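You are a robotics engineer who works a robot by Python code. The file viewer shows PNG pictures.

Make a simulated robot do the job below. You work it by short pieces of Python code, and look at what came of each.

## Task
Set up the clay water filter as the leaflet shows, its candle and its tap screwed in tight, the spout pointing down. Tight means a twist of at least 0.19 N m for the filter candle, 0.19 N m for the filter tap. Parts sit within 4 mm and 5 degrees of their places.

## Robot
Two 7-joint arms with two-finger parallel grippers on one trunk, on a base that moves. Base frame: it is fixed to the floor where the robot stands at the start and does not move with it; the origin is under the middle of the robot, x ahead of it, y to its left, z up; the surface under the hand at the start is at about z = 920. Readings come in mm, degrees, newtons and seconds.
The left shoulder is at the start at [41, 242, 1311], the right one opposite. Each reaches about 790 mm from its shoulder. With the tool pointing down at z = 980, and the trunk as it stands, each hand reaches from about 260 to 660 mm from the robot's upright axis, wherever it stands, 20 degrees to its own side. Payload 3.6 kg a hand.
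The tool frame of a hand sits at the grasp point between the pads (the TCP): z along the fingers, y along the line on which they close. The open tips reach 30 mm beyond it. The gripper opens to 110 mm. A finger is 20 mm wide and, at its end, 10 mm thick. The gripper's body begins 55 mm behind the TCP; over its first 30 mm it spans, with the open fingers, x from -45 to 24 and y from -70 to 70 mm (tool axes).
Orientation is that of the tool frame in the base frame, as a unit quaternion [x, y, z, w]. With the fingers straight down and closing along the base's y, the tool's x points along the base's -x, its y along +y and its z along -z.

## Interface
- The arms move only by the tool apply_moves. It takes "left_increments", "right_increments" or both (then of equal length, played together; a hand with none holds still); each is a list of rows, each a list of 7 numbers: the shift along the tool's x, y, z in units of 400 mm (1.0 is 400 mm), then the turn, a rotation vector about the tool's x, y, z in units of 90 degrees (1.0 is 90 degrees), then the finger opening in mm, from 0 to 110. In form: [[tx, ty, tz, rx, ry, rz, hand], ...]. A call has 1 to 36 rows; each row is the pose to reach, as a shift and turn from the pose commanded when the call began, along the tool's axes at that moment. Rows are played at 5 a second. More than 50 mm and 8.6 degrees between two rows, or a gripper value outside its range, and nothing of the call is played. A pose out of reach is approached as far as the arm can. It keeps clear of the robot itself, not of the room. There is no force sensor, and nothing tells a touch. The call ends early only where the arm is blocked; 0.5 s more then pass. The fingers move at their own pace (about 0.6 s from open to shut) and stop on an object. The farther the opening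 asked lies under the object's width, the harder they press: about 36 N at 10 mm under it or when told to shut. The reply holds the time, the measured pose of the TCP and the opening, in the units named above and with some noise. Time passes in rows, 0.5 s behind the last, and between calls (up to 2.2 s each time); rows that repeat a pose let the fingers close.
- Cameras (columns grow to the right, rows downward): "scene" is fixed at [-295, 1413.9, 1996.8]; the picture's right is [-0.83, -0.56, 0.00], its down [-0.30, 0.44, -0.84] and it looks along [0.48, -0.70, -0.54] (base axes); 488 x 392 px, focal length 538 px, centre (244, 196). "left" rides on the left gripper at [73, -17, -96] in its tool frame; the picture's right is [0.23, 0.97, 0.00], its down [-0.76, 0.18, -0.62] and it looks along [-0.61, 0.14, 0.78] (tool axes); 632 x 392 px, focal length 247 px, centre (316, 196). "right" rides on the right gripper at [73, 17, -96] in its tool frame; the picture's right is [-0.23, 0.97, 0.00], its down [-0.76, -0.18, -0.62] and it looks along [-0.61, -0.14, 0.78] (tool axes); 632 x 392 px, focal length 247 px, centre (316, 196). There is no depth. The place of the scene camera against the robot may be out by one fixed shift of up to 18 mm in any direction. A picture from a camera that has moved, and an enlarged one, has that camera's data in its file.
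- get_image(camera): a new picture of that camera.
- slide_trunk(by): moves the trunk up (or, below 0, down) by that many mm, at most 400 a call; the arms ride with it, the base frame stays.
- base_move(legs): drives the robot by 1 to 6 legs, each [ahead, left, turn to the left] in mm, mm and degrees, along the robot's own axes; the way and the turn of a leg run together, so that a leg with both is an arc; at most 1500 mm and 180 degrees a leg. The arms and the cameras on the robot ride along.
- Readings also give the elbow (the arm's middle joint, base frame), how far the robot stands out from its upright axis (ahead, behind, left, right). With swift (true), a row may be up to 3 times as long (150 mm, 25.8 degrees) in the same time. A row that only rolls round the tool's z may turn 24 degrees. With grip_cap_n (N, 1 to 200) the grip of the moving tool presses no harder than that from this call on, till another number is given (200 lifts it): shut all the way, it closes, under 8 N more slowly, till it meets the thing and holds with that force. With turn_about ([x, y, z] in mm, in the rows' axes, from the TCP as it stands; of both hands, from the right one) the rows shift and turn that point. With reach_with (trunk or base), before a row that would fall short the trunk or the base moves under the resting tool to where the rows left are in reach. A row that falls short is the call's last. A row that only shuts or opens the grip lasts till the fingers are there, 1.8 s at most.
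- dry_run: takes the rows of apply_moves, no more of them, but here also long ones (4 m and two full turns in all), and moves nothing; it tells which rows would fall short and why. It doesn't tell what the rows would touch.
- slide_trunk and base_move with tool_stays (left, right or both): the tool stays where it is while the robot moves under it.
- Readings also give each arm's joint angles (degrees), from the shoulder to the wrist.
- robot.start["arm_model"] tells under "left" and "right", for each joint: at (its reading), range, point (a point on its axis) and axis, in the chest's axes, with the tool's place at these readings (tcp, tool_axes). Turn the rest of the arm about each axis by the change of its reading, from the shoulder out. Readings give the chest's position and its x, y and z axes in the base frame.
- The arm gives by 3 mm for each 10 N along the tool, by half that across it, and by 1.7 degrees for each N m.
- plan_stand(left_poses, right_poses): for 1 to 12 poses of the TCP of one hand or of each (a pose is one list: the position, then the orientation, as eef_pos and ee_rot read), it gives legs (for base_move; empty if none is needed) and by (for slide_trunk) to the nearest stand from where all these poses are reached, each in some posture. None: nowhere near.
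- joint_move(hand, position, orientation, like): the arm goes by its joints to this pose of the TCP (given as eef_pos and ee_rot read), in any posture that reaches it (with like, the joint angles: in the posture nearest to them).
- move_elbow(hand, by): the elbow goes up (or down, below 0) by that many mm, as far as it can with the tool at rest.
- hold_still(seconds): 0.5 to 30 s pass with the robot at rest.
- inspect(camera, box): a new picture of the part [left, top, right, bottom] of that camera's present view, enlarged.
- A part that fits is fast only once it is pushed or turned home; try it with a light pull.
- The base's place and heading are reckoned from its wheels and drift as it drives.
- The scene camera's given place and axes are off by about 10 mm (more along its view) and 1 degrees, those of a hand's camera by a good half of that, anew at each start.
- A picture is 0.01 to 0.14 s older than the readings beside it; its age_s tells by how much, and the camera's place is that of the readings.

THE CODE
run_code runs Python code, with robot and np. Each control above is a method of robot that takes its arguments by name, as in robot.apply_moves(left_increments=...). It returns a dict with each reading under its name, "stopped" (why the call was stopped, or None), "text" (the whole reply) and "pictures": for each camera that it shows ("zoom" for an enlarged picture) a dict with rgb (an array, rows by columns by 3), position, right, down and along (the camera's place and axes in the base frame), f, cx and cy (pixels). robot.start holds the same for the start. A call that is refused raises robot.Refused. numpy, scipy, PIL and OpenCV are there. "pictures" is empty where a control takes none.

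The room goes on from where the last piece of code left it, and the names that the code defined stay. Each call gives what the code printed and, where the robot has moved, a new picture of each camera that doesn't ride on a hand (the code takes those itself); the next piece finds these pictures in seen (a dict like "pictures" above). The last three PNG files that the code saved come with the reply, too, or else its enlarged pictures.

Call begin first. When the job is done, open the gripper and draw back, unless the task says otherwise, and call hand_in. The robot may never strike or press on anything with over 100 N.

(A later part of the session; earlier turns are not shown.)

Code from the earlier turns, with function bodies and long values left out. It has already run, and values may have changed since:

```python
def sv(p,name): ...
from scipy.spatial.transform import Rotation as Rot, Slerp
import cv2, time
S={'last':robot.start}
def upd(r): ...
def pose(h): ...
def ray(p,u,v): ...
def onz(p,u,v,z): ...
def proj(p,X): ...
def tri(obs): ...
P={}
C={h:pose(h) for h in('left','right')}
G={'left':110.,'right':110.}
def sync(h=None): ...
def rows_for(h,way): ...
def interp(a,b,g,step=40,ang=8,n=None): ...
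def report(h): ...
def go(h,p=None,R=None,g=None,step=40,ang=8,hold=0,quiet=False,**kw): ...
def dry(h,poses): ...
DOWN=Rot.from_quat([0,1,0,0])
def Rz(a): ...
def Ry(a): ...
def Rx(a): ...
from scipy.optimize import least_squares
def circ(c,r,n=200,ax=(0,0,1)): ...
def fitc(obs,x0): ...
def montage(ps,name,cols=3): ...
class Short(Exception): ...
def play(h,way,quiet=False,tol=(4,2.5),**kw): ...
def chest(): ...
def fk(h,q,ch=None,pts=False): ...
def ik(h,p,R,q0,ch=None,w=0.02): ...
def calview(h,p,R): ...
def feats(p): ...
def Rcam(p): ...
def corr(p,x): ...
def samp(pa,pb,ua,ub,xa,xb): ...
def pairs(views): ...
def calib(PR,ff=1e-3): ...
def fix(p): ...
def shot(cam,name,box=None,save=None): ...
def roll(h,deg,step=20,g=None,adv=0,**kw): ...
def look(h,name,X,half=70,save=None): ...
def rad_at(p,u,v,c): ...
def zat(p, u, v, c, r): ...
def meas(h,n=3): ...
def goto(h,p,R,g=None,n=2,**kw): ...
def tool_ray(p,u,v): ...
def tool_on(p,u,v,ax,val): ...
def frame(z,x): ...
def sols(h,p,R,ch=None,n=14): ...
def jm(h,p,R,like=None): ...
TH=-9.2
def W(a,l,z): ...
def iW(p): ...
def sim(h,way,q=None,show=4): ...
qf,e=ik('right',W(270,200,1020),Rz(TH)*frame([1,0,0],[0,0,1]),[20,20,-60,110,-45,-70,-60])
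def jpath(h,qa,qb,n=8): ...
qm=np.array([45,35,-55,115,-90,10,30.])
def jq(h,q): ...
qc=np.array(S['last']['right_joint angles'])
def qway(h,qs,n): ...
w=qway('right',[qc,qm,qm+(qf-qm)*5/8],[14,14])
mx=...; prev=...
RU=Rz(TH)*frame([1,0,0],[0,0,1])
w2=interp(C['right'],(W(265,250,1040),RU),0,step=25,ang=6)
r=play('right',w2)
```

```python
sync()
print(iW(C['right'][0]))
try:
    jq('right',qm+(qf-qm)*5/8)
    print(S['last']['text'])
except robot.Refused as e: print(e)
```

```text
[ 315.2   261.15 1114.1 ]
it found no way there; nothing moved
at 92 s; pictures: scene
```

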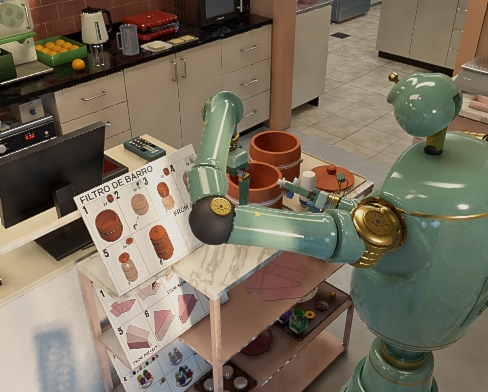

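```python
def Q(h): return np.array(S['last'][h+'_joint angles'])
def jstep(h,qg,mx=20):
    sync(h);q=Q(h);d=np.array(qg,float)-q;d=np.where(np.isnan(d),0,d);s=min(1,mx/np.abs(d).max())
    p0,R0=fk(h,q);pm,Rm=C[h];w=[]
    n=max(2,int(np.ceil(np.abs(d*s).max()/4)))
    for k in range(1,n+1):
        p,R=fk(h,q+d*s*k/n);w.append((p+pm-p0,R*R0.inv()*Rm,G[h]))
    print('  to',np.round(iW(w[-1][0])))
    play(h,w,quiet=True);print(Q(h),np.round(iW(S['last'][h+'_elbow'])))
nan=np.nan
jstep('right',[15,15,-35,115,-125,18,-5],25)
jstep('right',[25,25,-45,115,-100,15,-15],25)
```

```text
to [ 316.  332. 1155.]
[  14.5   14.7  -34.8  114.8 -122.9   18.    -7.7] [ -10.   10. 1018.]
  to [ 296.  342. 1163.]
[  23.4   23.6  -42.6  115.  -100.8   17.7  -16.7] [  27.  -31. 1046.]
at 95 s; pictures: scene
```

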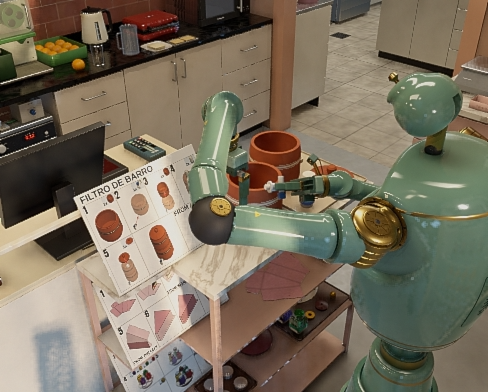

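```python
jstep('right',[28,30,-52,115,-80,15,-25],25)
jstep('right',[nan,nan,nan,nan,nan,-25,nan],45)
```

```text
to [ 268.  349. 1140.]
[ 22.2  25.4 -44.2 114.9 -89.7  24.  -23.9] [  22.  -43. 1043.]
  to [ 341.  269. 1204.]
[  7.7   3.5 -21.7 115.2 -81.3  11.8 -64.3] [ -41.   64. 1004.]
at 99 s; pictures: scene
```

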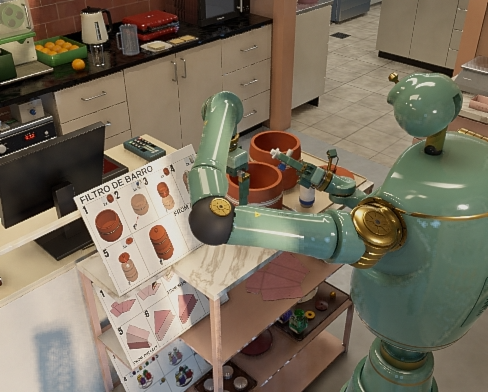

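```python
qb,e=ik('right',W(265,250,1040),RU,[19,27,-62,110,94,70,77]);print(qb,e)
qa=np.array([22,22,-42,120,-30,28,-50.]);qa2=np.array([25,25,-50,120,40,35,0.])
jpath('right',Q('right'),qa,3);jpath('right',qa,qa2,4);jpath('right',qa2,qb,4)
```

```text
[  9.19  20.13 -62.27 116.17  87.17  78.53  56.28] 0.006486918397036842
[  8.   4. -22. 115. -81.  12. -64.] [ 339.  269. 1205.] z [0.71 0.51 0.48] cam [ 266.  168. 1220.] elbow [ -42.   64. 1005.]
[ 12.  10. -28. 117. -64.  17. -60.] [ 302.  305. 1232.] z [0.52 0.66 0.54] cam [ 273.  183. 1231.] elbow [ -19.   34. 1012.]
[ 17.  16. -35. 118. -47.  23. -55.] [ 260.  325. 1249.] z [0.32 0.75 0.58] cam [ 278.  203. 1232.] elbow [   3.    4. 1024.]
[ 22.  22. -42. 120. -30.  28. -50.] [ 222.  330. 1261.] z [0.15 0.78 0.61] cam [ 277.  224. 1225.] elbow [  22.  -26. 1040.]
[ 22.  22. -42. 120. -30.  28. -50.] [ 222.  330. 1261.] z [0.15 0.78 0.61] cam [ 277.  224. 1225.] elbow [  22.  -26. 1040.]
[ 23.  23. -44. 120. -12.  30. -38.] [ 221.  320. 1273.] z [0.16 0.71 0.69] cam [ 285.  244. 1197.] elbow [  25.  -29. 1042.]
[ 24.  24. -46. 120.   5.  32. -25.] [ 227.  309. 1282.] z [0.21 0.63 0.75] cam [ 275.  270. 1173.] elbow [  28.  -32. 1045.]
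[ 24.  24. -48. 120.  22.  33. -12.] [ 240.  297. 1284.] z [0.29 0.55 0.78] cam [ 252.  293. 1160.] elbow [  30.  -36. 1047.]
[ 25.  25. -50. 120.  40.  35.   0.] [ 259.  288. 1279.] z [0.41 0.49 0.77] cam [ 224.  307. 1161.] elbow [  32.  -39. 1050.]
[ 25.  25. -50. 120.  40.  35.   0.] [ 259.  288. 1279.] z [0.41 0.49 0.77] cam [ 224.  307. 1161.] elbow [  32.  -39. 1050.]
[ 21.  24. -53. 119.  52.  46.  14.] [ 269.  272. 1247.] z [0.58 0.33 0.74] cam [ 185.  314. 1164.] elbow [  13.  -32. 1039.]
[ 17.  23. -56. 118.  64.  57.  28.] [ 281.  259. 1195.] z [0.78 0.19 0.6 ] cam [ 167.  302. 1169.] elbow [  -6.  -25. 1029.]
[ 13.  21. -59. 117.  75.  68.  42.] [ 284.  251. 1124.] z [0.94 0.07 0.34] cam [ 166.  277. 1158.] elbow [ -27.  -18. 1021.]
[  9.  20. -62. 116.  87.  79.  56.] [ 265.  250. 1040.] z [1. 0. 0.] cam [ 169.  250. 1120.] elbow [ -49.  -10. 1015.]
at 99 s; pictures: none, as the robot has not moved
```

```python
for i in range(2): jstep('right',qa,28)
for i in range(2): jstep('right',qa2,38)
jstep('right',(qa2+qb)/2,35)
```

```text
to [ 276.  320. 1244.]
[ 12.3   8.1 -27.8 117.6 -68.8  27.7 -47. ] [ -18.   42. 1011.]
  to [ 234.  332. 1260.]
[ 14.1  10.8 -31.  119.7 -61.5  34.8 -35.7] [ -10.   30. 1016.]
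  to [ 217.  314. 1289.]
[ 13.4   9.5 -31.7 119.6 -41.5  39.3  -8.8] [ -12.   38. 1012.]
  to [ 221.  295. 1302.]
[ 13.    8.8 -32.3 119.6 -25.8  38.6  14.8] [ -14.   40. 1013.]
  to [ 222.  273. 1295.]
[  9.    7.2 -34.9 119.2  -6.1  42.9  34.9] [ -36.   49. 1007.]
at 110 s; pictures: scene
```

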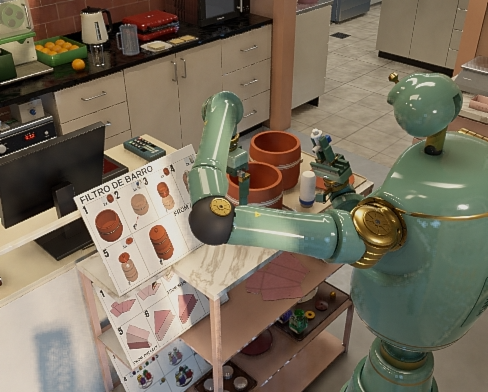

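```python
r=upd(robot.move_elbow(hand='right',by=50));print(Q('right'),np.round(iW(r['right_elbow'])))
jstep('right',[20,25,-58,118,55,55,35],35)
jstep('right',[20,25,-62,118,70,68,45],35)
```

```text
[ 27.3  24.7 -56.9 119.3  30.4  56.8  -4.8] [  41.  -37. 1053.]
  to [ 264.  267. 1225.]
[ 25.8  27.4 -63.7 118.   54.5  61.5  25.9] [  32.  -51. 1053.]
  to [ 290.  249. 1167.]
[ 22.6  26.3 -64.7 117.9  70.3  70.9  44.4] [  18.  -43. 1046.]
at 115 s; pictures: scene
```

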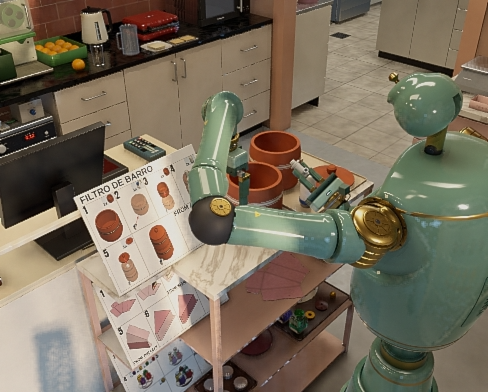

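```python
sync()
def safe(h,p,R,g=None,**kw):
    w=interp(C[h],(p,R),G[h],25,6)
    t=robot.dry_run(**{h+'_increments':rows_for(h,w[:36])})['text']
    if 'every row' not in t: print(t); raise Short()
    return go(h,p,R,g,**kw)
safe('right',W(260,250,1040),RU,step=25,ang=6);print(iW(S['last']['right_elbow']))
shot('right','g2')
safe('right',W(260,258,1005),RU,step=25,ang=6,hold=1);print(iW(S['last']['right_elbow']))
shot('right','g3')
look('right','b1',W(368,258,981),60)
```

```text
right t=117.5 pos=[ 295.8  205.  1039.1] err=[-0.83 -0.21 -0.9 ] rerr=[ 0.01  0.16 -0.04] w=20.8 q=[10.3, 21.3, -64.7, 117.0, 86.3, 81.6, 55.7]
[ -42.98  -15.47 1020.4 ]
right t=118.3 pos=[ 297.4  214.2 1005.3] err=[-0.5   1.09  0.3 ] rerr=[-0.   -0.    0.12] w=20.8 q=[10.9, 20.0, -67.2, 109.4, 82.9, 81.7, 62.7]
[ -42.24   -8.16 1015.7 ]
at 118 s; pictures: scene, g2.png, g3.png, b1.png
```

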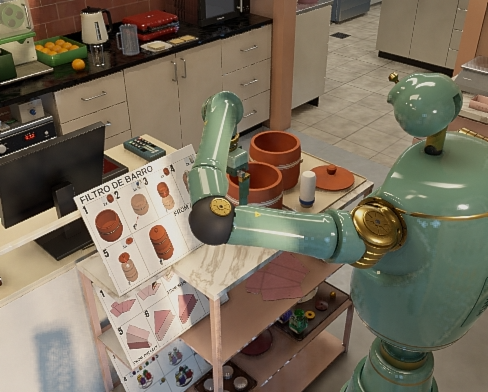

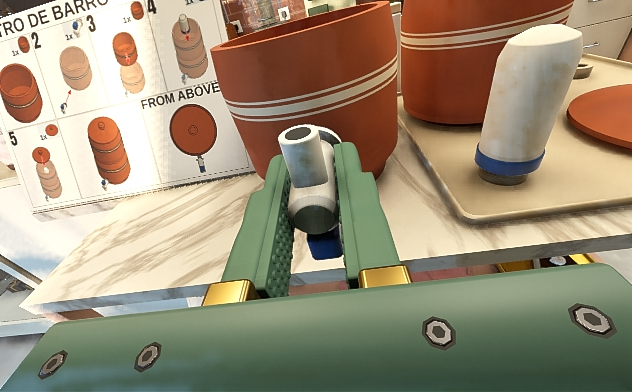

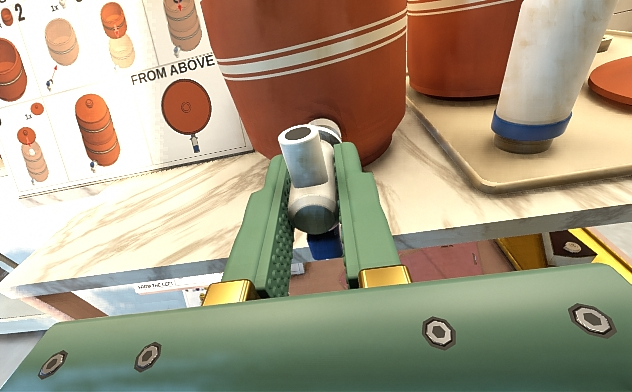

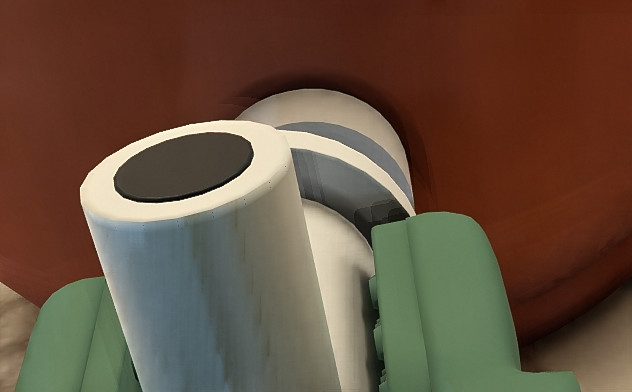

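```python
B0=W(368,258,981)
safe('right',W(260,258,975),RU,step=25,hold=1)
BV=[]
def bview(n):
    upd(robot.hold_still(seconds=0.5));BV.append(look('right',n,B0,45,save=False))
bview('b2')
roll('right',80,step=16);bview('b3')
roll('right',-150,step=16);bview('b4')
roll('right',-50,step=16);bview('b5')
montage(BV,'m.png',2);montage([P[n+'_full'] for n in('b2','b3','b4','b5')],'m2.png',2)
```

```text
right t=119.1 pos=[299.7 213.6 974.9] err=[ 1.8   0.49 -0.1 ] rerr=[-0.07  0.17  0.04] w=20.8 q=[11.1, 19.4, -68.4, 103.2, 80.4, 81.2, 69.0]
right t=121.1 pos=[299.4 213.3 975. ] err=[1.5  0.19 0.  ] rerr=[-0.18  0.19  0.03] w=20.8 q=[14.4, 20.7, -72.5, 103.2, 80.9, 85.6, 148.3]
right t=124.0 pos=[298.  213.3 975.7] err=[0.1  0.19 0.7 ] rerr=[ 0.04 -0.06 -0.07] w=20.8 q=[7.7, 18.3, -64.5, 103.3, 79.3, 76.9, 0.0]
right t=125.8 pos=[297.  213.6 975.6] err=[-0.9   0.49  0.6 ] rerr=[-0.27  0.21 -0.05] w=20.8 q=[4.7, 16.8, -60.9, 103.4, 78.7, 72.8, -49.7]
at 126 s; pictures: scene, m.png, m2.png
```

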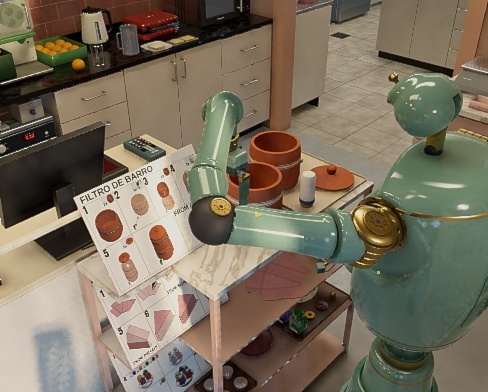

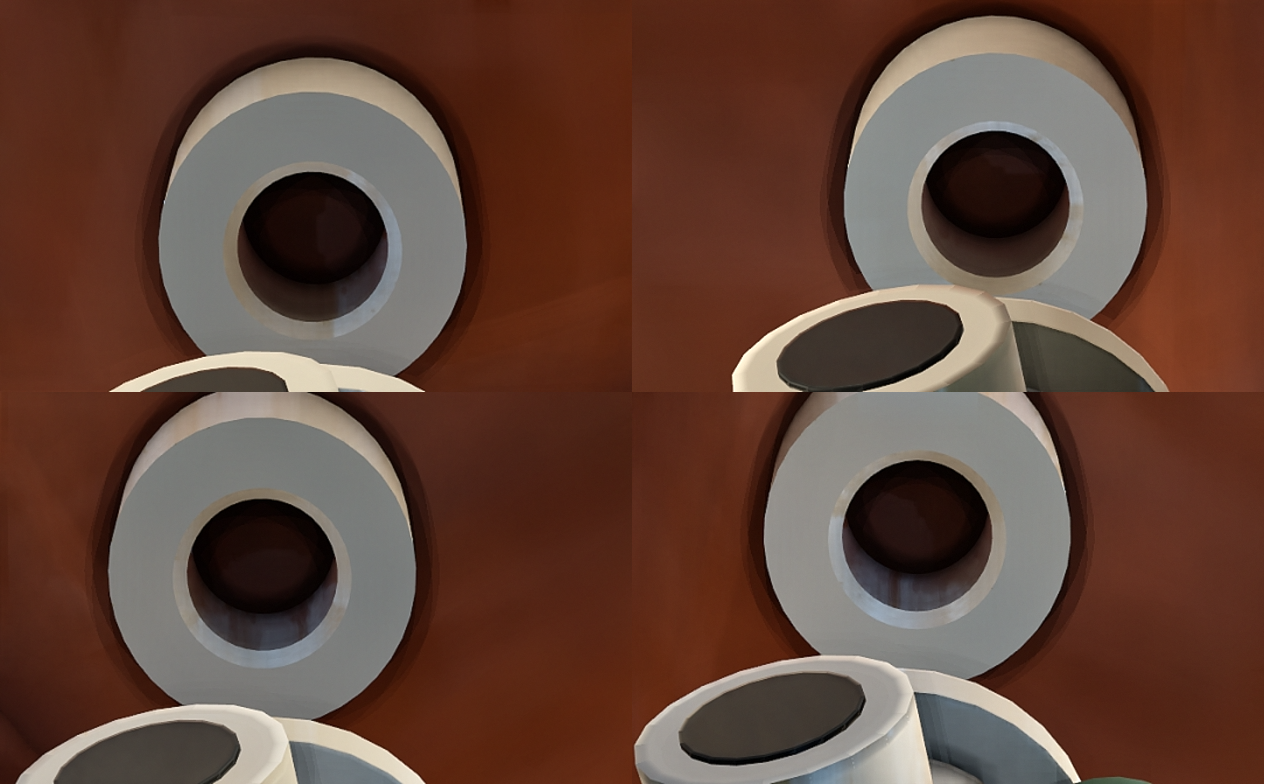

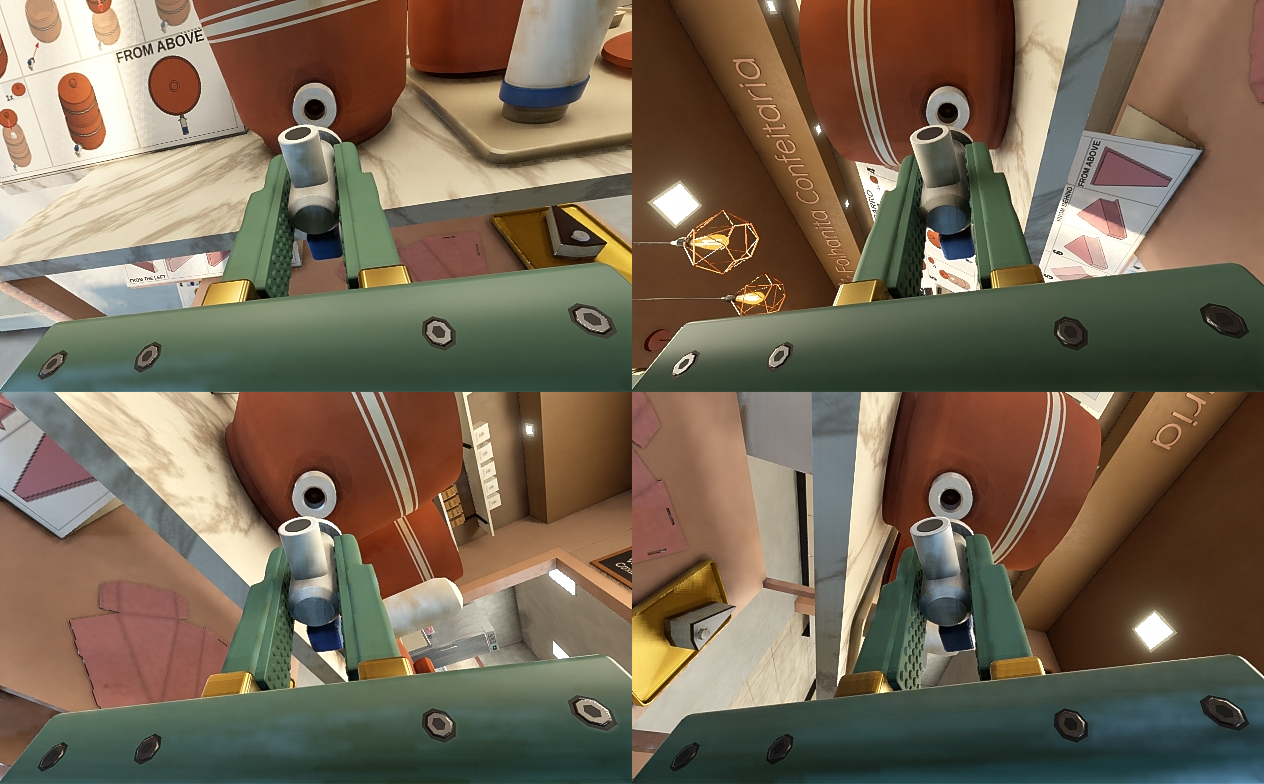

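```python
from scipy.ndimage import map_coordinates, gaussian_filter
def edgepts(p,pts3,closed=True,win=8,sign=0,thr=3,chan=None,mask=None):
    img=np.asarray(p['rgb']).astype(float)
    if 'sm' not in p: p['sm']=gaussian_filter(img,(0.8,0.8,0))
    uv=proj(p,pts3);t=np.gradient(uv,axis=0);t/=np.linalg.norm(t,axis=1)[:,None];n=np.c_[t[:,1],-t[:,0]]
    s=np.arange(-win,win+.01,.25);out=[]
    H,Wd=img.shape[:2]
    for k,(c,nn) in enumerate(zip(uv,n)):
        xy=c+np.outer(s,nn)
        if xy.min()<1 or xy[:,0].max()>Wd-2 or xy[:,1].max()>H-2: continue
        if mask is not None and not mask(c[0],c[1]): continue
        v=np.stack([map_coordinates(p['sm'][...,j],[xy[:,1]-.5,xy[:,0]-.5],order=1) for j in range(3)],1)
        g=np.linalg.norm(v[4:]-v[:-4],axis=1);i=g.argmax()
        if g[i]>thr and 0<i<len(g)-1: out.append(xy[i+2])
    return np.array(out).reshape(-1,2)
def circ_res(p,uv,c,ax,r):
    o=np.array(p['position']);d=np.array(p['along'])+np.outer((uv[:,0]-p['cx'])/p['f'],p['right'])+np.outer((uv[:,1]-p['cy'])/p['f'],p['down'])
    X=o+d*(((c-o)@ax)/(d@ax))[:,None];return np.linalg.norm(X-c,axis=1)-r
Bc,e=tri(list(zip(BV,[313,364,262,285],[249,205,186,147])));print(Bc,iW(Bc),e)
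ax=W(1,0,0)
print(circ_res(BV[0],np.array([[159,245.],[466,245],[310,92],[224,249],[402,249],[238,248],[388,248]]),Bc,ax,0))
sync('left')
RL=Rz(TH-90)*Ry(-20)*DOWN
safe('left',W(300,500,1180),Rz(TH-90)*Ry(-10)*DOWN)
shot('left','g1')
```

```text
[409.27 197.69 975.4 ] [372.4  260.58 975.4 ] [0.9, 0.64, 0.68, 0.41]
[16.74 17.27 15.63  9.58 10.24  8.02  8.68]
left t=127.5 pos=[ 376.4  446.  1180.9] err=[0.32 0.4  0.9 ] rerr=[0.07 0.01 0.08] w=110.0 q=[93.4, 47.6, -79.8, 108.4, 134.1, -110.9, 7.5]
at 127 s; pictures: scene, g1.png
```

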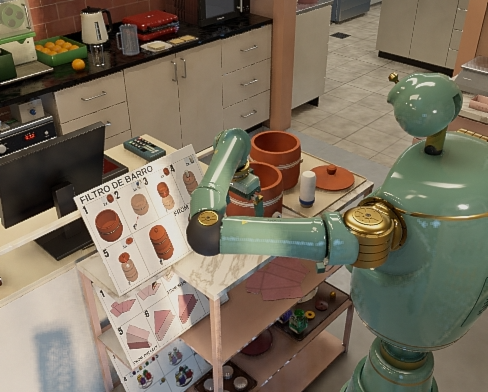

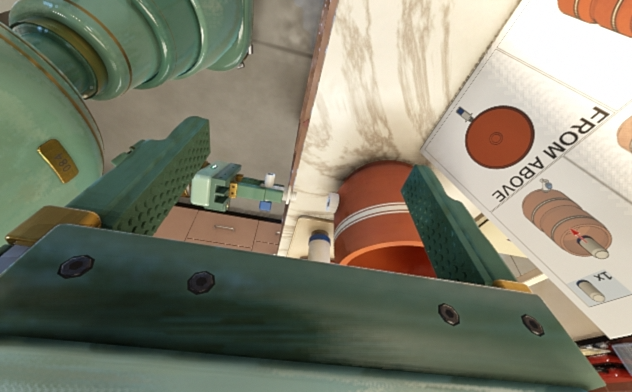

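```python
print('leaflet corner',iW(onz(P['g1'],421,150,922)))
RL=Rz(TH-90)*Ry(-30)*DOWN
safe('left',W(335,410,1085),RL,hold=1)
roll('right',120,step=16)
goto('right',W(295,260.6,975.4),RU)
shot('left','g1')
look('left','s1',W(345,260,975),60)
```

```text
leaflet corner [496.69 369.78 922.  ]
left t=128.9 pos=[ 396.1  352.3 1086.2] err=[-0.14  1.13  1.2 ] rerr=[ 0.15 -0.01  0.13] w=110.0 q=[71.3, 38.5, -71.4, 99.0, 115.2, -85.3, -10.1]
right t=131.0 pos=[297.9 213.1 975.1] err=[-0.   -0.01  0.1 ] rerr=[-0.17 -0.15 -0.04] w=20.8 q=[11.0, 19.5, -68.4, 103.1, 80.0, 81.1, 69.3]
right at [333.2 209.3 974. ] err [ 0.33 -0.78 -1.4 ] [0.22 0.27 0.07] w 20.8 [15.2, 18.0, -67.0, 99.1, 84.8, 78.3, 70.9]
at 134 s; pictures: scene, g1.png, s1.png
```

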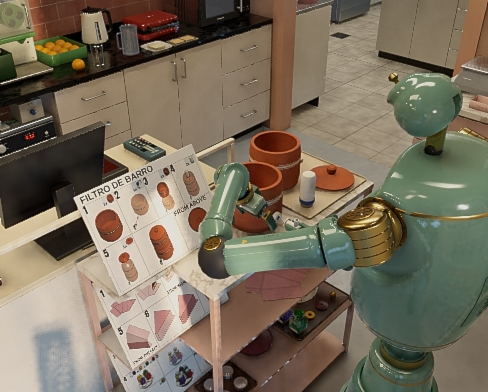

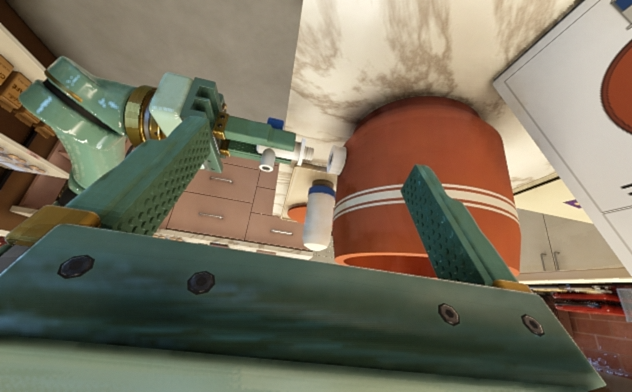

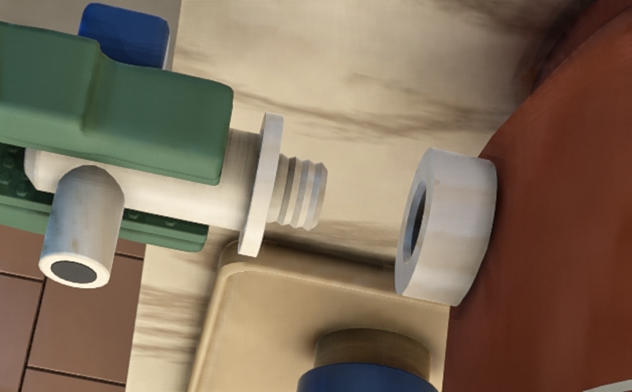

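```python
TV=[]
def tview(n):
    m=meas('right',2);p=look('left',n,W(345,260,975),50,save=False);p['rt']=m;TV.append(p)
    im=np.asarray(p['rgb']).astype(np.uint8).copy()
    for z,r in((38,16),(41.5,16),(53.5,8)):
        for q in proj(p,circ(m[0]+m[1].apply([0,0,z]),r,60,m[1].apply([0,0,1]))): cv2.circle(im,(int(q[0]),int(q[1])),1,(255,0,0),-1)
    for q in proj(p,circ(Bc,17,60,ax)): cv2.circle(im,(int(q[0]),int(q[1])),1,(0,255,0),-1)
    return {'rgb':im}
roll('right',40,step=16)
o=[tview('r0')]
for i in range(3):
    roll('right',-90,step=18);o.append(tview(f'r{i+1}'))
montage(o,'m.png',2)
```

```text
right t=135.1 pos=[334.2 210.6 974.1] err=[ 1.33  0.52 -1.3 ] rerr=[ 0.06  0.05 -0.19] w=20.8 q=[16.3, 18.2, -68.3, 98.8, 84.8, 79.9, 110.7]
right t=137.6 pos=[333.5 209.8 976.5] err=[ 0.63 -0.28  1.1 ] rerr=[ 0.09  0.29 -0.15] w=20.8 q=[14.0, 17.4, -65.5, 99.2, 84.5, 77.0, 20.7]
right t=139.9 pos=[333.5 210.2 976.7] err=[0.63 0.12 1.3 ] rerr=[ 0.03  0.25 -0.04] w=20.8 q=[11.8, 16.5, -62.6, 99.2, 84.0, 73.6, -68.9]
right t=142.4 pos=[334.5 209.8 975.4] err=[ 1.63 -0.28  0.  ] rerr=[ 0.24 -0.1   0.02] w=20.8 q=[8.7, 14.8, -58.7, 99.0, 82.7, 69.3, -157.7]
at 143 s; pictures: scene, m.png
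```

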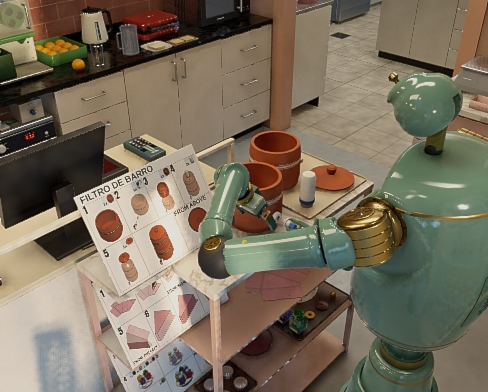

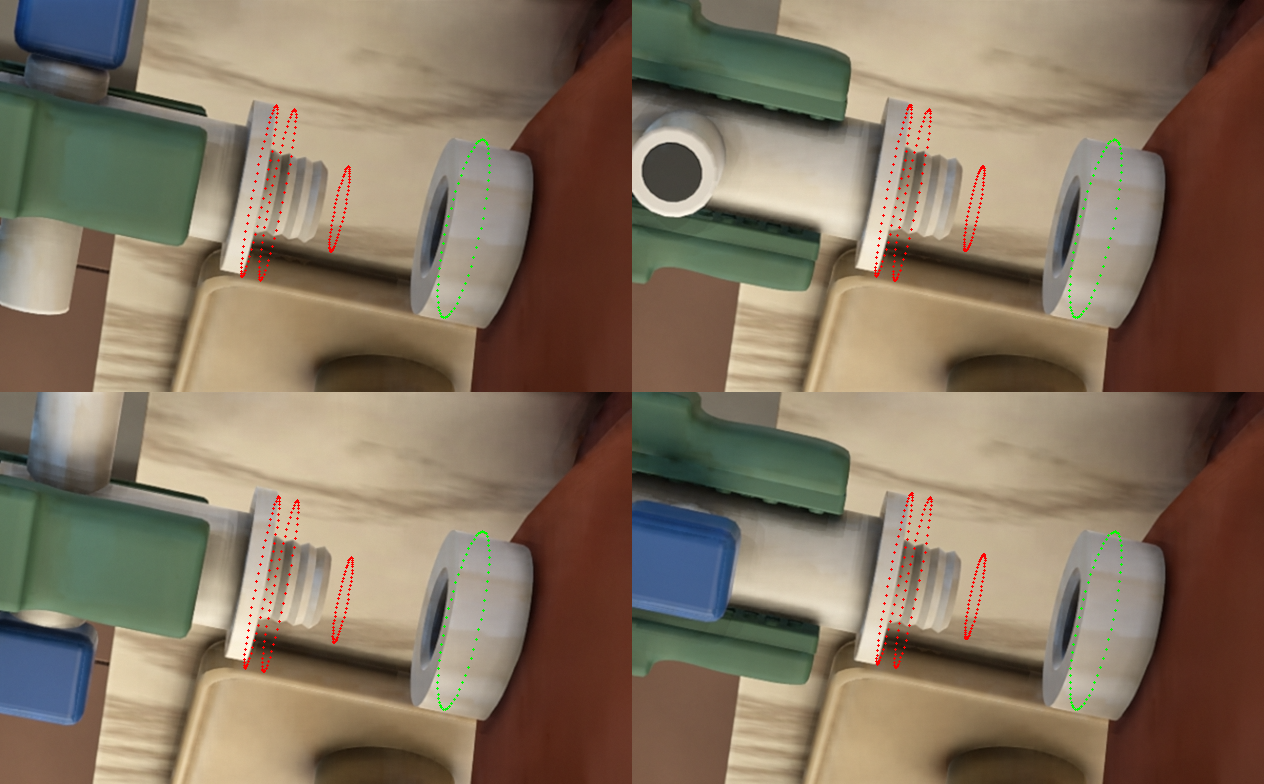

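```python
def axv(y,pt): return Rz(y).apply([np.cos(np.radians(pt)),0,np.sin(np.radians(pt))])
x=np.r_[Bc,TH,0,17,9.9]
off=np.zeros((4,3))
for it in range(3):
    E=[]
    for k,p in enumerate(BV):
        a=axv(x[3],x[4])
        e1=edgepts(p,circ(x[:3]+off[k],x[5],90,a),win=9 if it==0 else 4); e1=e1[e1[:,1]<proj(p,x[:3])[1]+70]
        e2=edgepts(p,circ(x[:3]+off[k],x[6],60,a),win=5 if it==0 else 3,thr=2)
        E.append((e1,e2))
    def f(y):
        a=axv(y[3],y[4]);o=y[7:].reshape(4,3)
        return np.concatenate([np.r_[circ_res(p,e1,y[:3]+o[k],a,y[5]),circ_res(p,e2,y[:3]+o[k],a,y[6])] for k,(p,(e1,e2)) in enumerate(zip(BV,E))]+[y[7:]*0.15])
    s=least_squares(f,np.r_[x,off.ravel()],loss='cauchy',f_scale=0.1);x=s.x[:7];off=s.x[7:].reshape(4,3)
    print(x,iW(x[:3]),np.median(np.abs(s.fun)))
print(off)
# pot centre from its outline
for n,pts in(('b2_full',[(201,20),(406,20)]),):
    pass
def bearing(p,uvs):
    o,_=ray(p,*uvs[0]);an=[np.degrees(np.arctan2(ray(p,*uv)[1][1],ray(p,*uv)[1][0])) for uv in uvs];return o,an
print(bearing(P['g2'],[(214,65),(398,60)]),bearing(P['g3'],[(215,75),(407,40)]))
print(bearing(P['g1'],[(334,215),(520,215)]))
```

```text
[407.92 197.87 975.9   -9.43  -0.08  16.99   9.88] [371.04 260.54 975.9 ] 0.029776683803873993
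[408.23 197.83 975.9   -9.43  -0.    17.01   9.9 ] [371.35 260.55 975.9 ] 0.021229649400169137
[408.2  197.8  975.89  -9.34  -0.02  17.01   9.9 ] [371.32 260.52 975.89] 0.022542080222405225
[[-0.93 -0.1   0.49]
 [ 0.27 -0.09  0.01]
 [-0.14  0.87 -0.38]
 [ 0.25 -0.14 -0.04]]
(array([ 214.32,  202.9 , 1106.33]), [np.float64(13.183761096658985), np.float64(-22.958232768383734)]) (array([ 215.92,  211.59, 1071.54]), [np.float64(13.712094793165315), np.float64(-24.652673539997963)])
(array([ 393.56,  454.97, 1128.73]), [np.float64(-85.36829025084369), np.float64(-48.14091707844434)])
at 143 s; pictures: none, as the robot has not moved
```

```python
Bc=x[:3].copy();ax=axv(-9.35,0)
RU=frame(ax,[0,0,1])
def tp(d): return Bc+ax*(d-53.5)     # TCP for a tip depth d
phi=-230
goto('right',tp(-4),RU*Rz(phi),step=5)
pf=shot('left','g1',save=False);u,v=proj(pf,Bc-ax*14);BOX=[int(u-50),int(v-31),int(u+50),int(v+31)]
def side(n,save=None): return shot('left',n,box=BOX,save=save)
side('s2');look('right','s3',Bc,70)
```

```text
right at [351.8 207.9 975.2] err [ 0.34  0.75 -0.69] [-0.32  0.11 -0.27] w 20.8 [11.0, 13.5, -57.8, 96.3, 84.4, 68.2, -157.9]
at 147 s; pictures: scene, s2.png, s3.png
```

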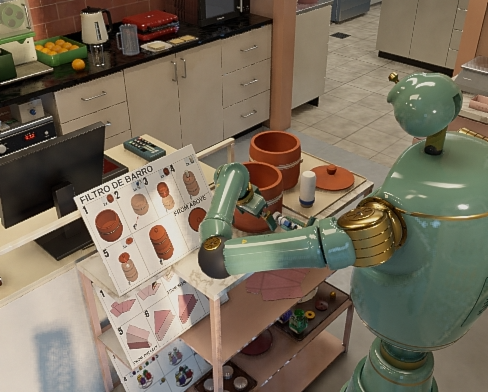

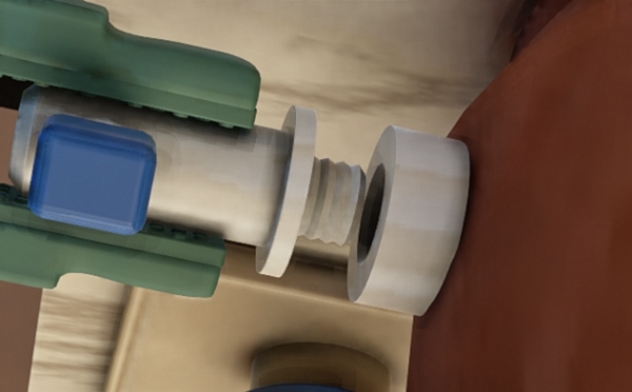

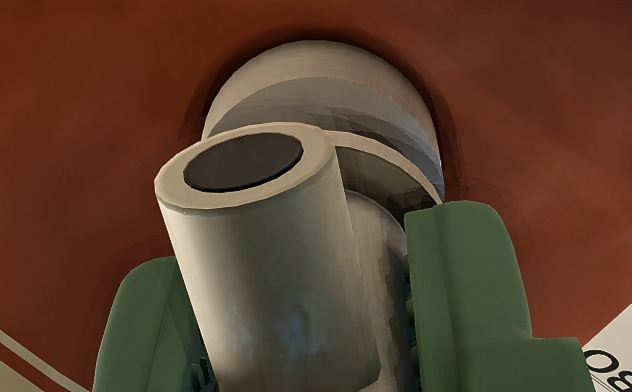

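```python
def nudge(h,d,hold=1,**kw): return go(h,C[h][0]+np.array(d,float),hold=hold,quiet=True,**kw)
def gray(p): return cv2.cvtColor(np.asarray(p['rgb']).astype(np.uint8),cv2.COLOR_RGB2GRAY).astype(np.float32)
def track(ref,cur,box,s=40):
    a=gray(ref)[box[1]:box[3],box[0]:box[2]];g=gray(cur)
    x0,y0=max(0,box[0]-s),max(0,box[1]-s)
    m=cv2.matchTemplate(g[y0:box[3]+s,x0:box[2]+s],a,cv2.TM_CCOEFF_NORMED);_,v,_,(i,j)=cv2.minMaxLoc(m)
    def sub(a,b,c): return 0.5*(a-c)/(a-2*b+c)
    di=sub(*m[j,i-1:i+2]) if 0<i<m.shape[1]-1 else 0;dj=sub(*m[j-1:j+2,i]) if 0<j<m.shape[0]-1 else 0
    return np.array([x0+i+di-box[0],y0+j+dj-box[1]]),v
REF=P['s2']
def state(n=None):
    m=meas('right',2);p=side(n or 'cur',save=None if n else False)
    pot,v1=track(REF,p,(405,110,500,335));tab,v2=track(REF,p,(330,20,470,105))
    rel=Rot.from_matrix(RU.as_matrix()).inv().apply(m[0]-tp(0));c=RU.inv().apply(C['right'][0]-tp(0))
    print(f"phi={phi} cmd(up,rt,d)={c} meas={rel} rerr={np.degrees((C['right'][1].inv()*m[1]).as_rotvec())} pot mm={pot/5.3} table={tab/5.3} j7={Q('right')[6]} w={S['last']['right_grip_width']}")
    return p
nudge('right',W(0,-0.6,0.6))
o=[state()]
for i in range(5):
    nudge('right',ax*(2 if i<2 else 1));o.append(state())
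montage(o,'m.png',3)
```

```text
phi=-230 cmd(up,rt,d)=[ 0.6  0.6 -4. ] meas=[-0.69 -0.75 -3.78] rerr=[ 0.13  0.24 -0.33] pot mm=[0.01 0.  ] table=[ 0.01 -0.01] j7=-157.9 w=20.8
phi=-230 cmd(up,rt,d)=[ 0.6  0.6 -2. ] meas=[ 0.31  0.38 -2.33] rerr=[ 0.13  0.24 -0.33] pot mm=[0.   0.01] table=[0.01 0.  ] j7=-157.8 w=20.8
phi=-230 cmd(up,rt,d)=[0.6 0.6 0. ] meas=[0.71 0.52 1.14] rerr=[ 0.21  0.27 -0.4 ] pot mm=[0.02 0.02] table=[ 0.04 -0.02] j7=-157.6 w=20.8
phi=-230 cmd(up,rt,d)=[0.6 0.6 1. ] meas=[ 0.41 -0.46  1.54] rerr=[ 0.31  0.23 -0.29] pot mm=[ 0.16 -0.12] table=[ 0.13 -0.03] j7=-157.4 w=20.8
phi=-230 cmd(up,rt,d)=[0.6 0.6 2. ] meas=[1.81 0.78 2.65] rerr=[ 0.06  0.2  -0.41] pot mm=[-0.17  0.1 ] table=[0.01 0.03] j7=-157.6 w=20.8
phi=-230 cmd(up,rt,d)=[0.6 0.6 3. ] meas=[1.81 0.78 2.65] rerr=[ 0.14  0.23 -0.48] pot mm=[ 0.36 -0.2 ] table=[ 0.3  -0.12] j7=-157.6 w=20.8
at 157 s; pictures: scene, m.png
```

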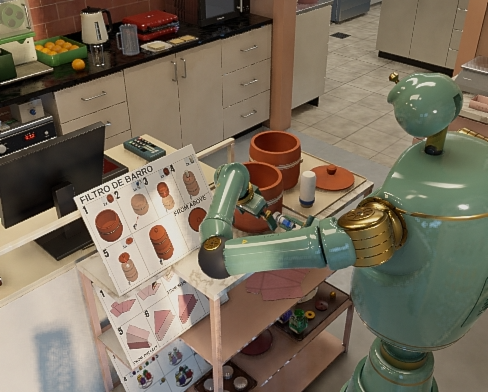

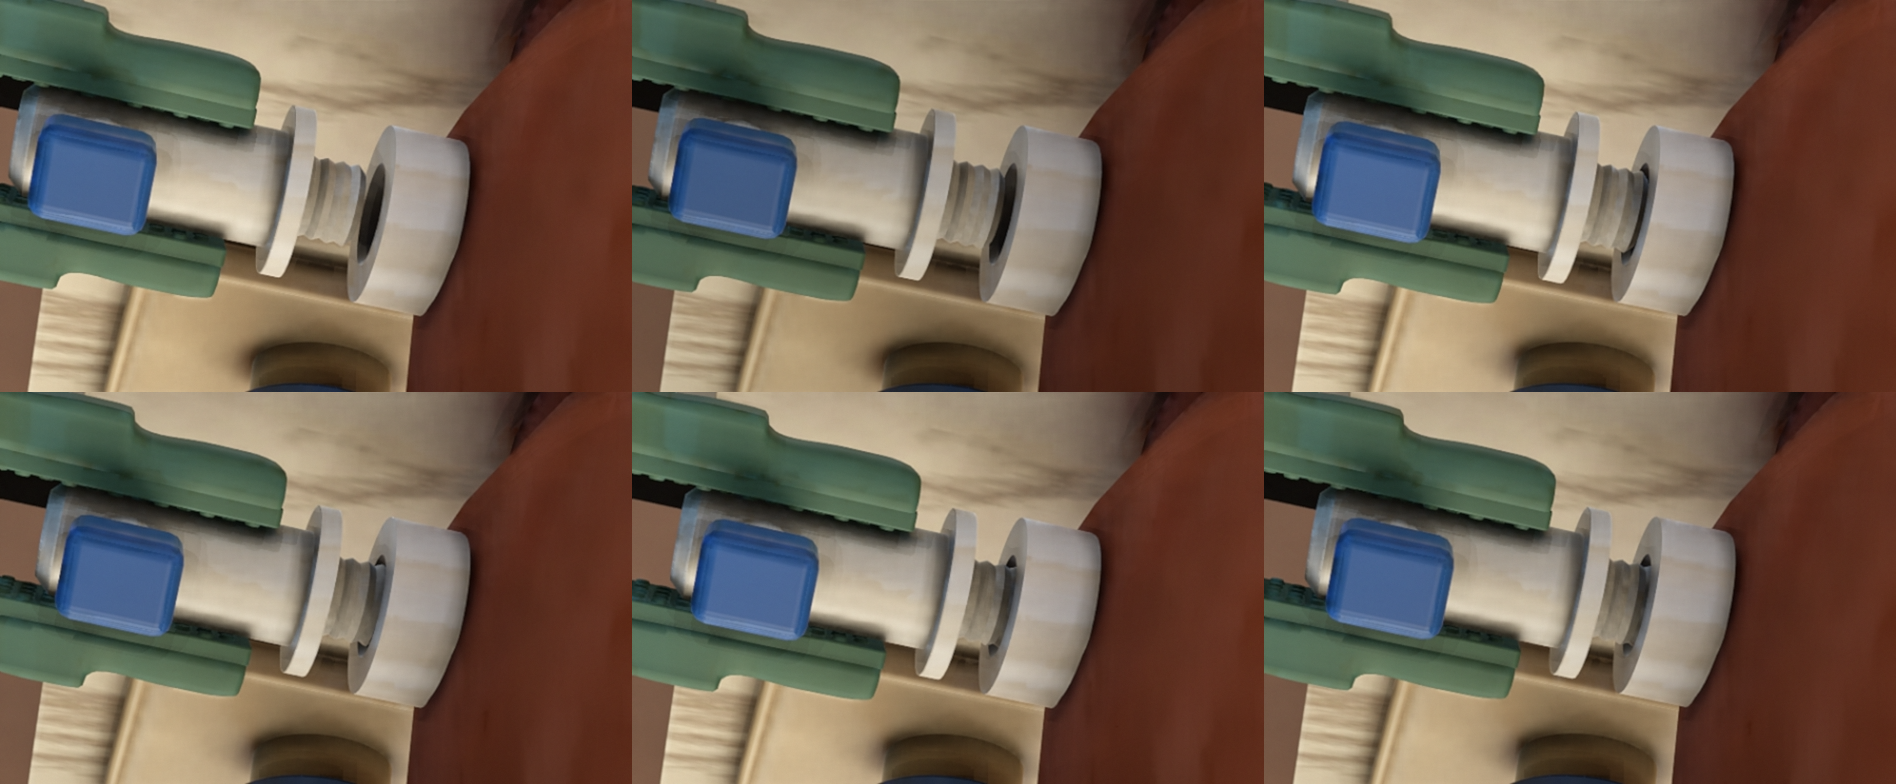

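```python
nudge('right',W(0,0.5,-1.2))
o=[state()]
for i in range(3):
    nudge('right',ax*1);o.append(state())
montage(o,'m.png',2)
```

```text
phi=-230 cmd(up,rt,d)=[-0.6  0.1  3. ] meas=[1.71 0.78 2.65] rerr=[ 0.28  0.3  -0.47] pot mm=[ 0.51 -0.35] table=[ 0.43 -0.18] j7=-157.5 w=20.8
phi=-230 cmd(up,rt,d)=[-0.6  0.1  4. ] meas=[1.71 0.67 2.69] rerr=[ 0.28  0.3  -0.47] pot mm=[ 0.81 -0.34] table=[ 0.67 -0.3 ] j7=-157.5 w=20.8
phi=-230 cmd(up,rt,d)=[-0.6  0.1  5. ] meas=[1.71 0.66 2.74] rerr=[ 0.28  0.3  -0.47] pot mm=[ 0.82 -0.32] table=[ 0.63 -0.31] j7=-157.5 w=20.8
time_s: 162.0
left_eef_pos: [394.0, 352.2, 1086.6]
left_ee_rot: [0.734, 0.628, -0.196, 0.169]
left_grip_width: 110.0
left_joint angles: [71.2, 38.5, -71.4, 99.0, 115.1, -85.3, -10.2]
left_elbow: [266.2, 696.2, 1224.2]
right_eef_pos: [358.0, 205.4, 977.6]
right_ee_rot: [-0.246, 0.663, -0.355, 0.612]
right_grip_width: 20.8
right_joint angles: [11.8, 13.3, -57.5, 95.4, 85.1, 67.6, -157.5]
right_elbow: [-25.0, 30.6, 1009.4]
right joints allow a turn about the tool's z of: [330.0, -10.0]
trunk travel left (down, up): [-428.0, 335.0]
robot x, y, heading: [-80.8, 330.6, -9.0]
stands out: [537.0, 314.0, 487.0, 359.0]
chest position: [-62.3, 328.2, 1314.8]
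chest axes: [[0.9858, -0.158, -0.0562], [0.1583, 0.9874, 0.0002], [0.0554, -0.0091, 0.9984]]
right t=162.0 pos=[358.  205.4 977.6] err=[-3.31 -0.02  2.31] rerr=[-0.47  0.05 -0.41] w=20.8 q=[11.8, 13.3, -57.5, 95.4, 85.1, 67.6, -157.5]
Traceback (most recent call last):
  File "code44", line 5, in <module>
    nudge('right',ax*1);o.append(state())
    ~~~~~^^^^^^^^^^^^^^
  File "code43", line 2, in nudge
    def nudge(h,d,hold=1,**kw): return go(h,C[h][0]+np.array(d,float),hold=hold,quiet=True,**kw)
                                       ~~^^^^^^^^^^^^^^^^^^^^^^^^^^^^^^^^^^^^^^^^^^^^^^^^^^^^^^^
  File "code5", line 33, in go
    return play(h,w,quiet,**kw)
  File "code8", line 13, in play
    print(r['text']); report(h); sync(h); raise Short()
                                          ^^^^^^^^^^^^^
Short
at 162 s; pictures: scene, 280_zoom.png, 284_zoom.png, 288_zoom.png
```

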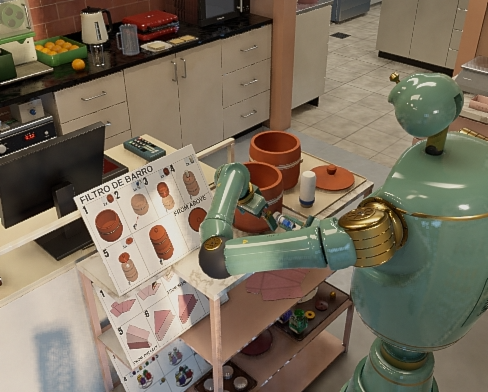

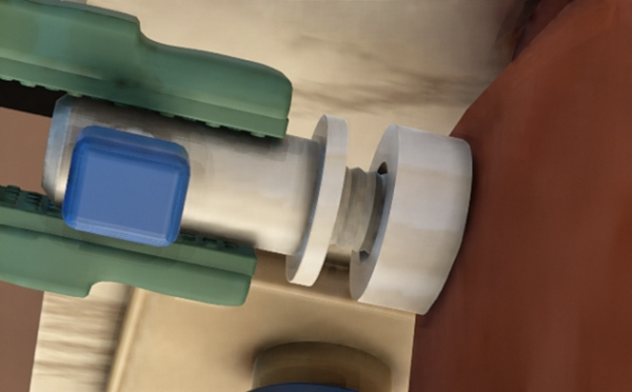

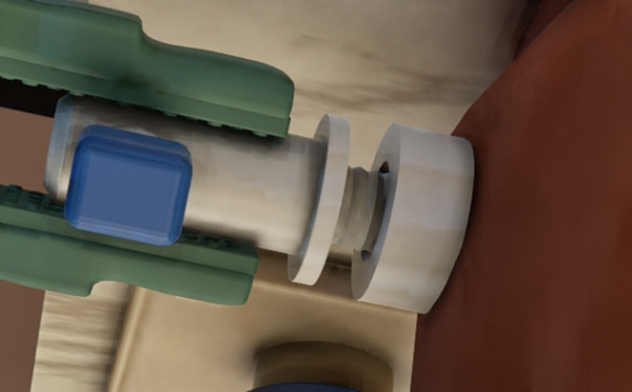

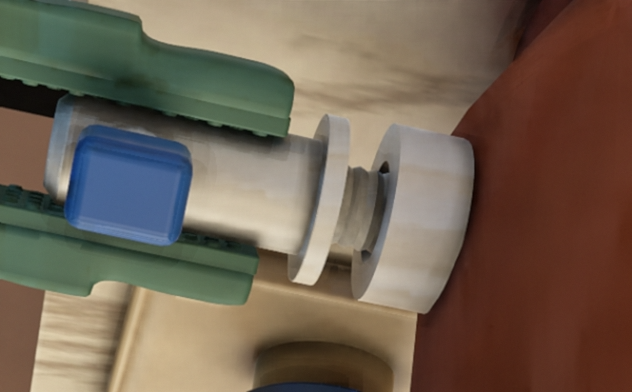

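```python
def setc(up,rt,d,ph=None,hold=1,**kw):
    global phi
    if ph is not None: phi=ph
    return go('right',tp(0)+RU.apply([up,rt,d]),RU*Rz(phi),hold=hold,quiet=True,tol=(8,8),**kw)
C['right']=(tp(0)+RU.apply([-0.6,0.1,6]),RU*Rz(phi))
setc(-0.6,0,0.5);o=[state()]
for d in(2,3,4):
    setc(-0.6,0,d);o.append(state())
montage(o,'m.png',2)
```

```text
phi=-230 cmd(up,rt,d)=[-0.6 -0.   0.5] meas=[1.71 0.66 2.74] rerr=[ 0.28  0.3  -0.47] pot mm=[ 0.15 -0.31] table=[ 0.1  -0.14] j7=-157.6 w=20.8
phi=-230 cmd(up,rt,d)=[-0.6 -0.   2. ] meas=[1.71 0.66 2.74] rerr=[ 0.28  0.3  -0.47] pot mm=[ 0.16 -0.24] table=[ 0.14 -0.13] j7=-157.6 w=20.8
phi=-230 cmd(up,rt,d)=[-0.6  0.   3. ] meas=[1.71 0.66 2.74] rerr=[ 0.28  0.3  -0.47] pot mm=[ 0.52 -0.39] table=[ 0.46 -0.21] j7=-157.5 w=20.8
phi=-230 cmd(up,rt,d)=[-0.6  0.   4. ] meas=[1.71 0.56 2.72] rerr=[ 0.28  0.3  -0.47] pot mm=[ 0.9  -0.51] table=[ 0.8  -0.25] j7=-157.5 w=20.8
at 168 s; pictures: scene, m.png
```

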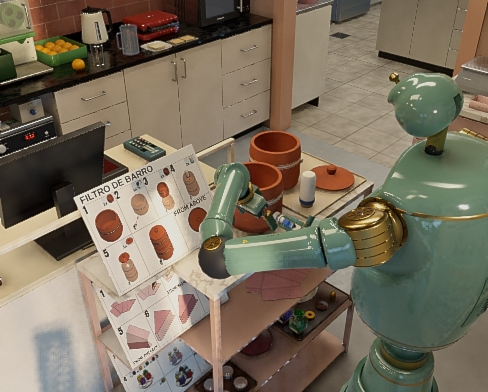

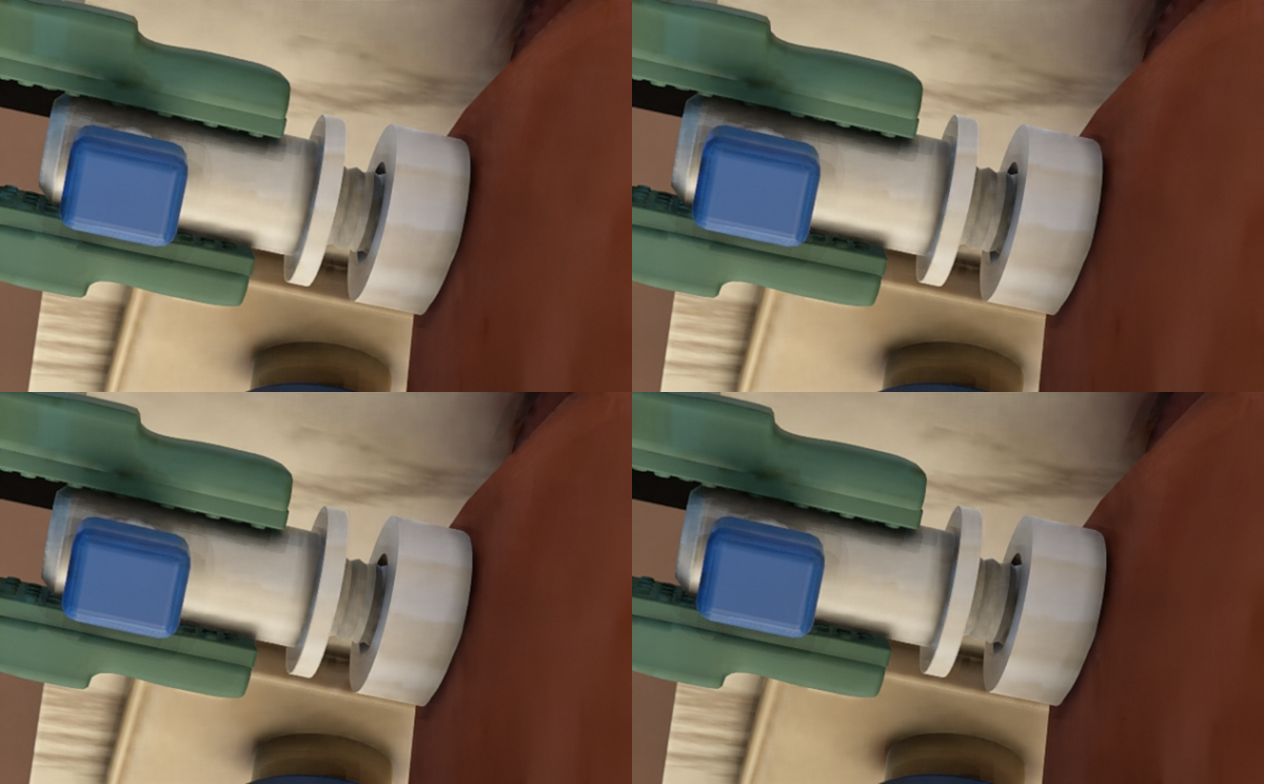

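```python
o=[]
for d in(0,-1.5,-3):
    setc(-0.6,0,d);o.append(state())
montage(o,'m.png',2)
```

```text
phi=-230 cmd(up,rt,d)=[-0.6  0.  -0. ] meas=[ 0.56 -0.25  1.17] rerr=[ 0.43  0.28 -0.43] pot mm=[ 0.23 -0.14] table=[ 0.16 -0.11] j7=-157.3 w=20.8
phi=-230 cmd(up,rt,d)=[-0.6 -0.  -1.5] meas=[-0.99 -0.97 -0.88] rerr=[-0.01  0.16 -0.48] pot mm=[-0.07 -0.21] table=[ 0.07 -0.03] j7=-157.5 w=20.8
phi=-230 cmd(up,rt,d)=[-0.6 -0.  -3. ] meas=[-1.94 -1.   -3.82] rerr=[-0.01  0.16 -0.48] pot mm=[-0.02 -0.13] table=[ 0.04 -0.03] j7=-157.6 w=20.8
at 173 s; pictures: scene, m.png
```

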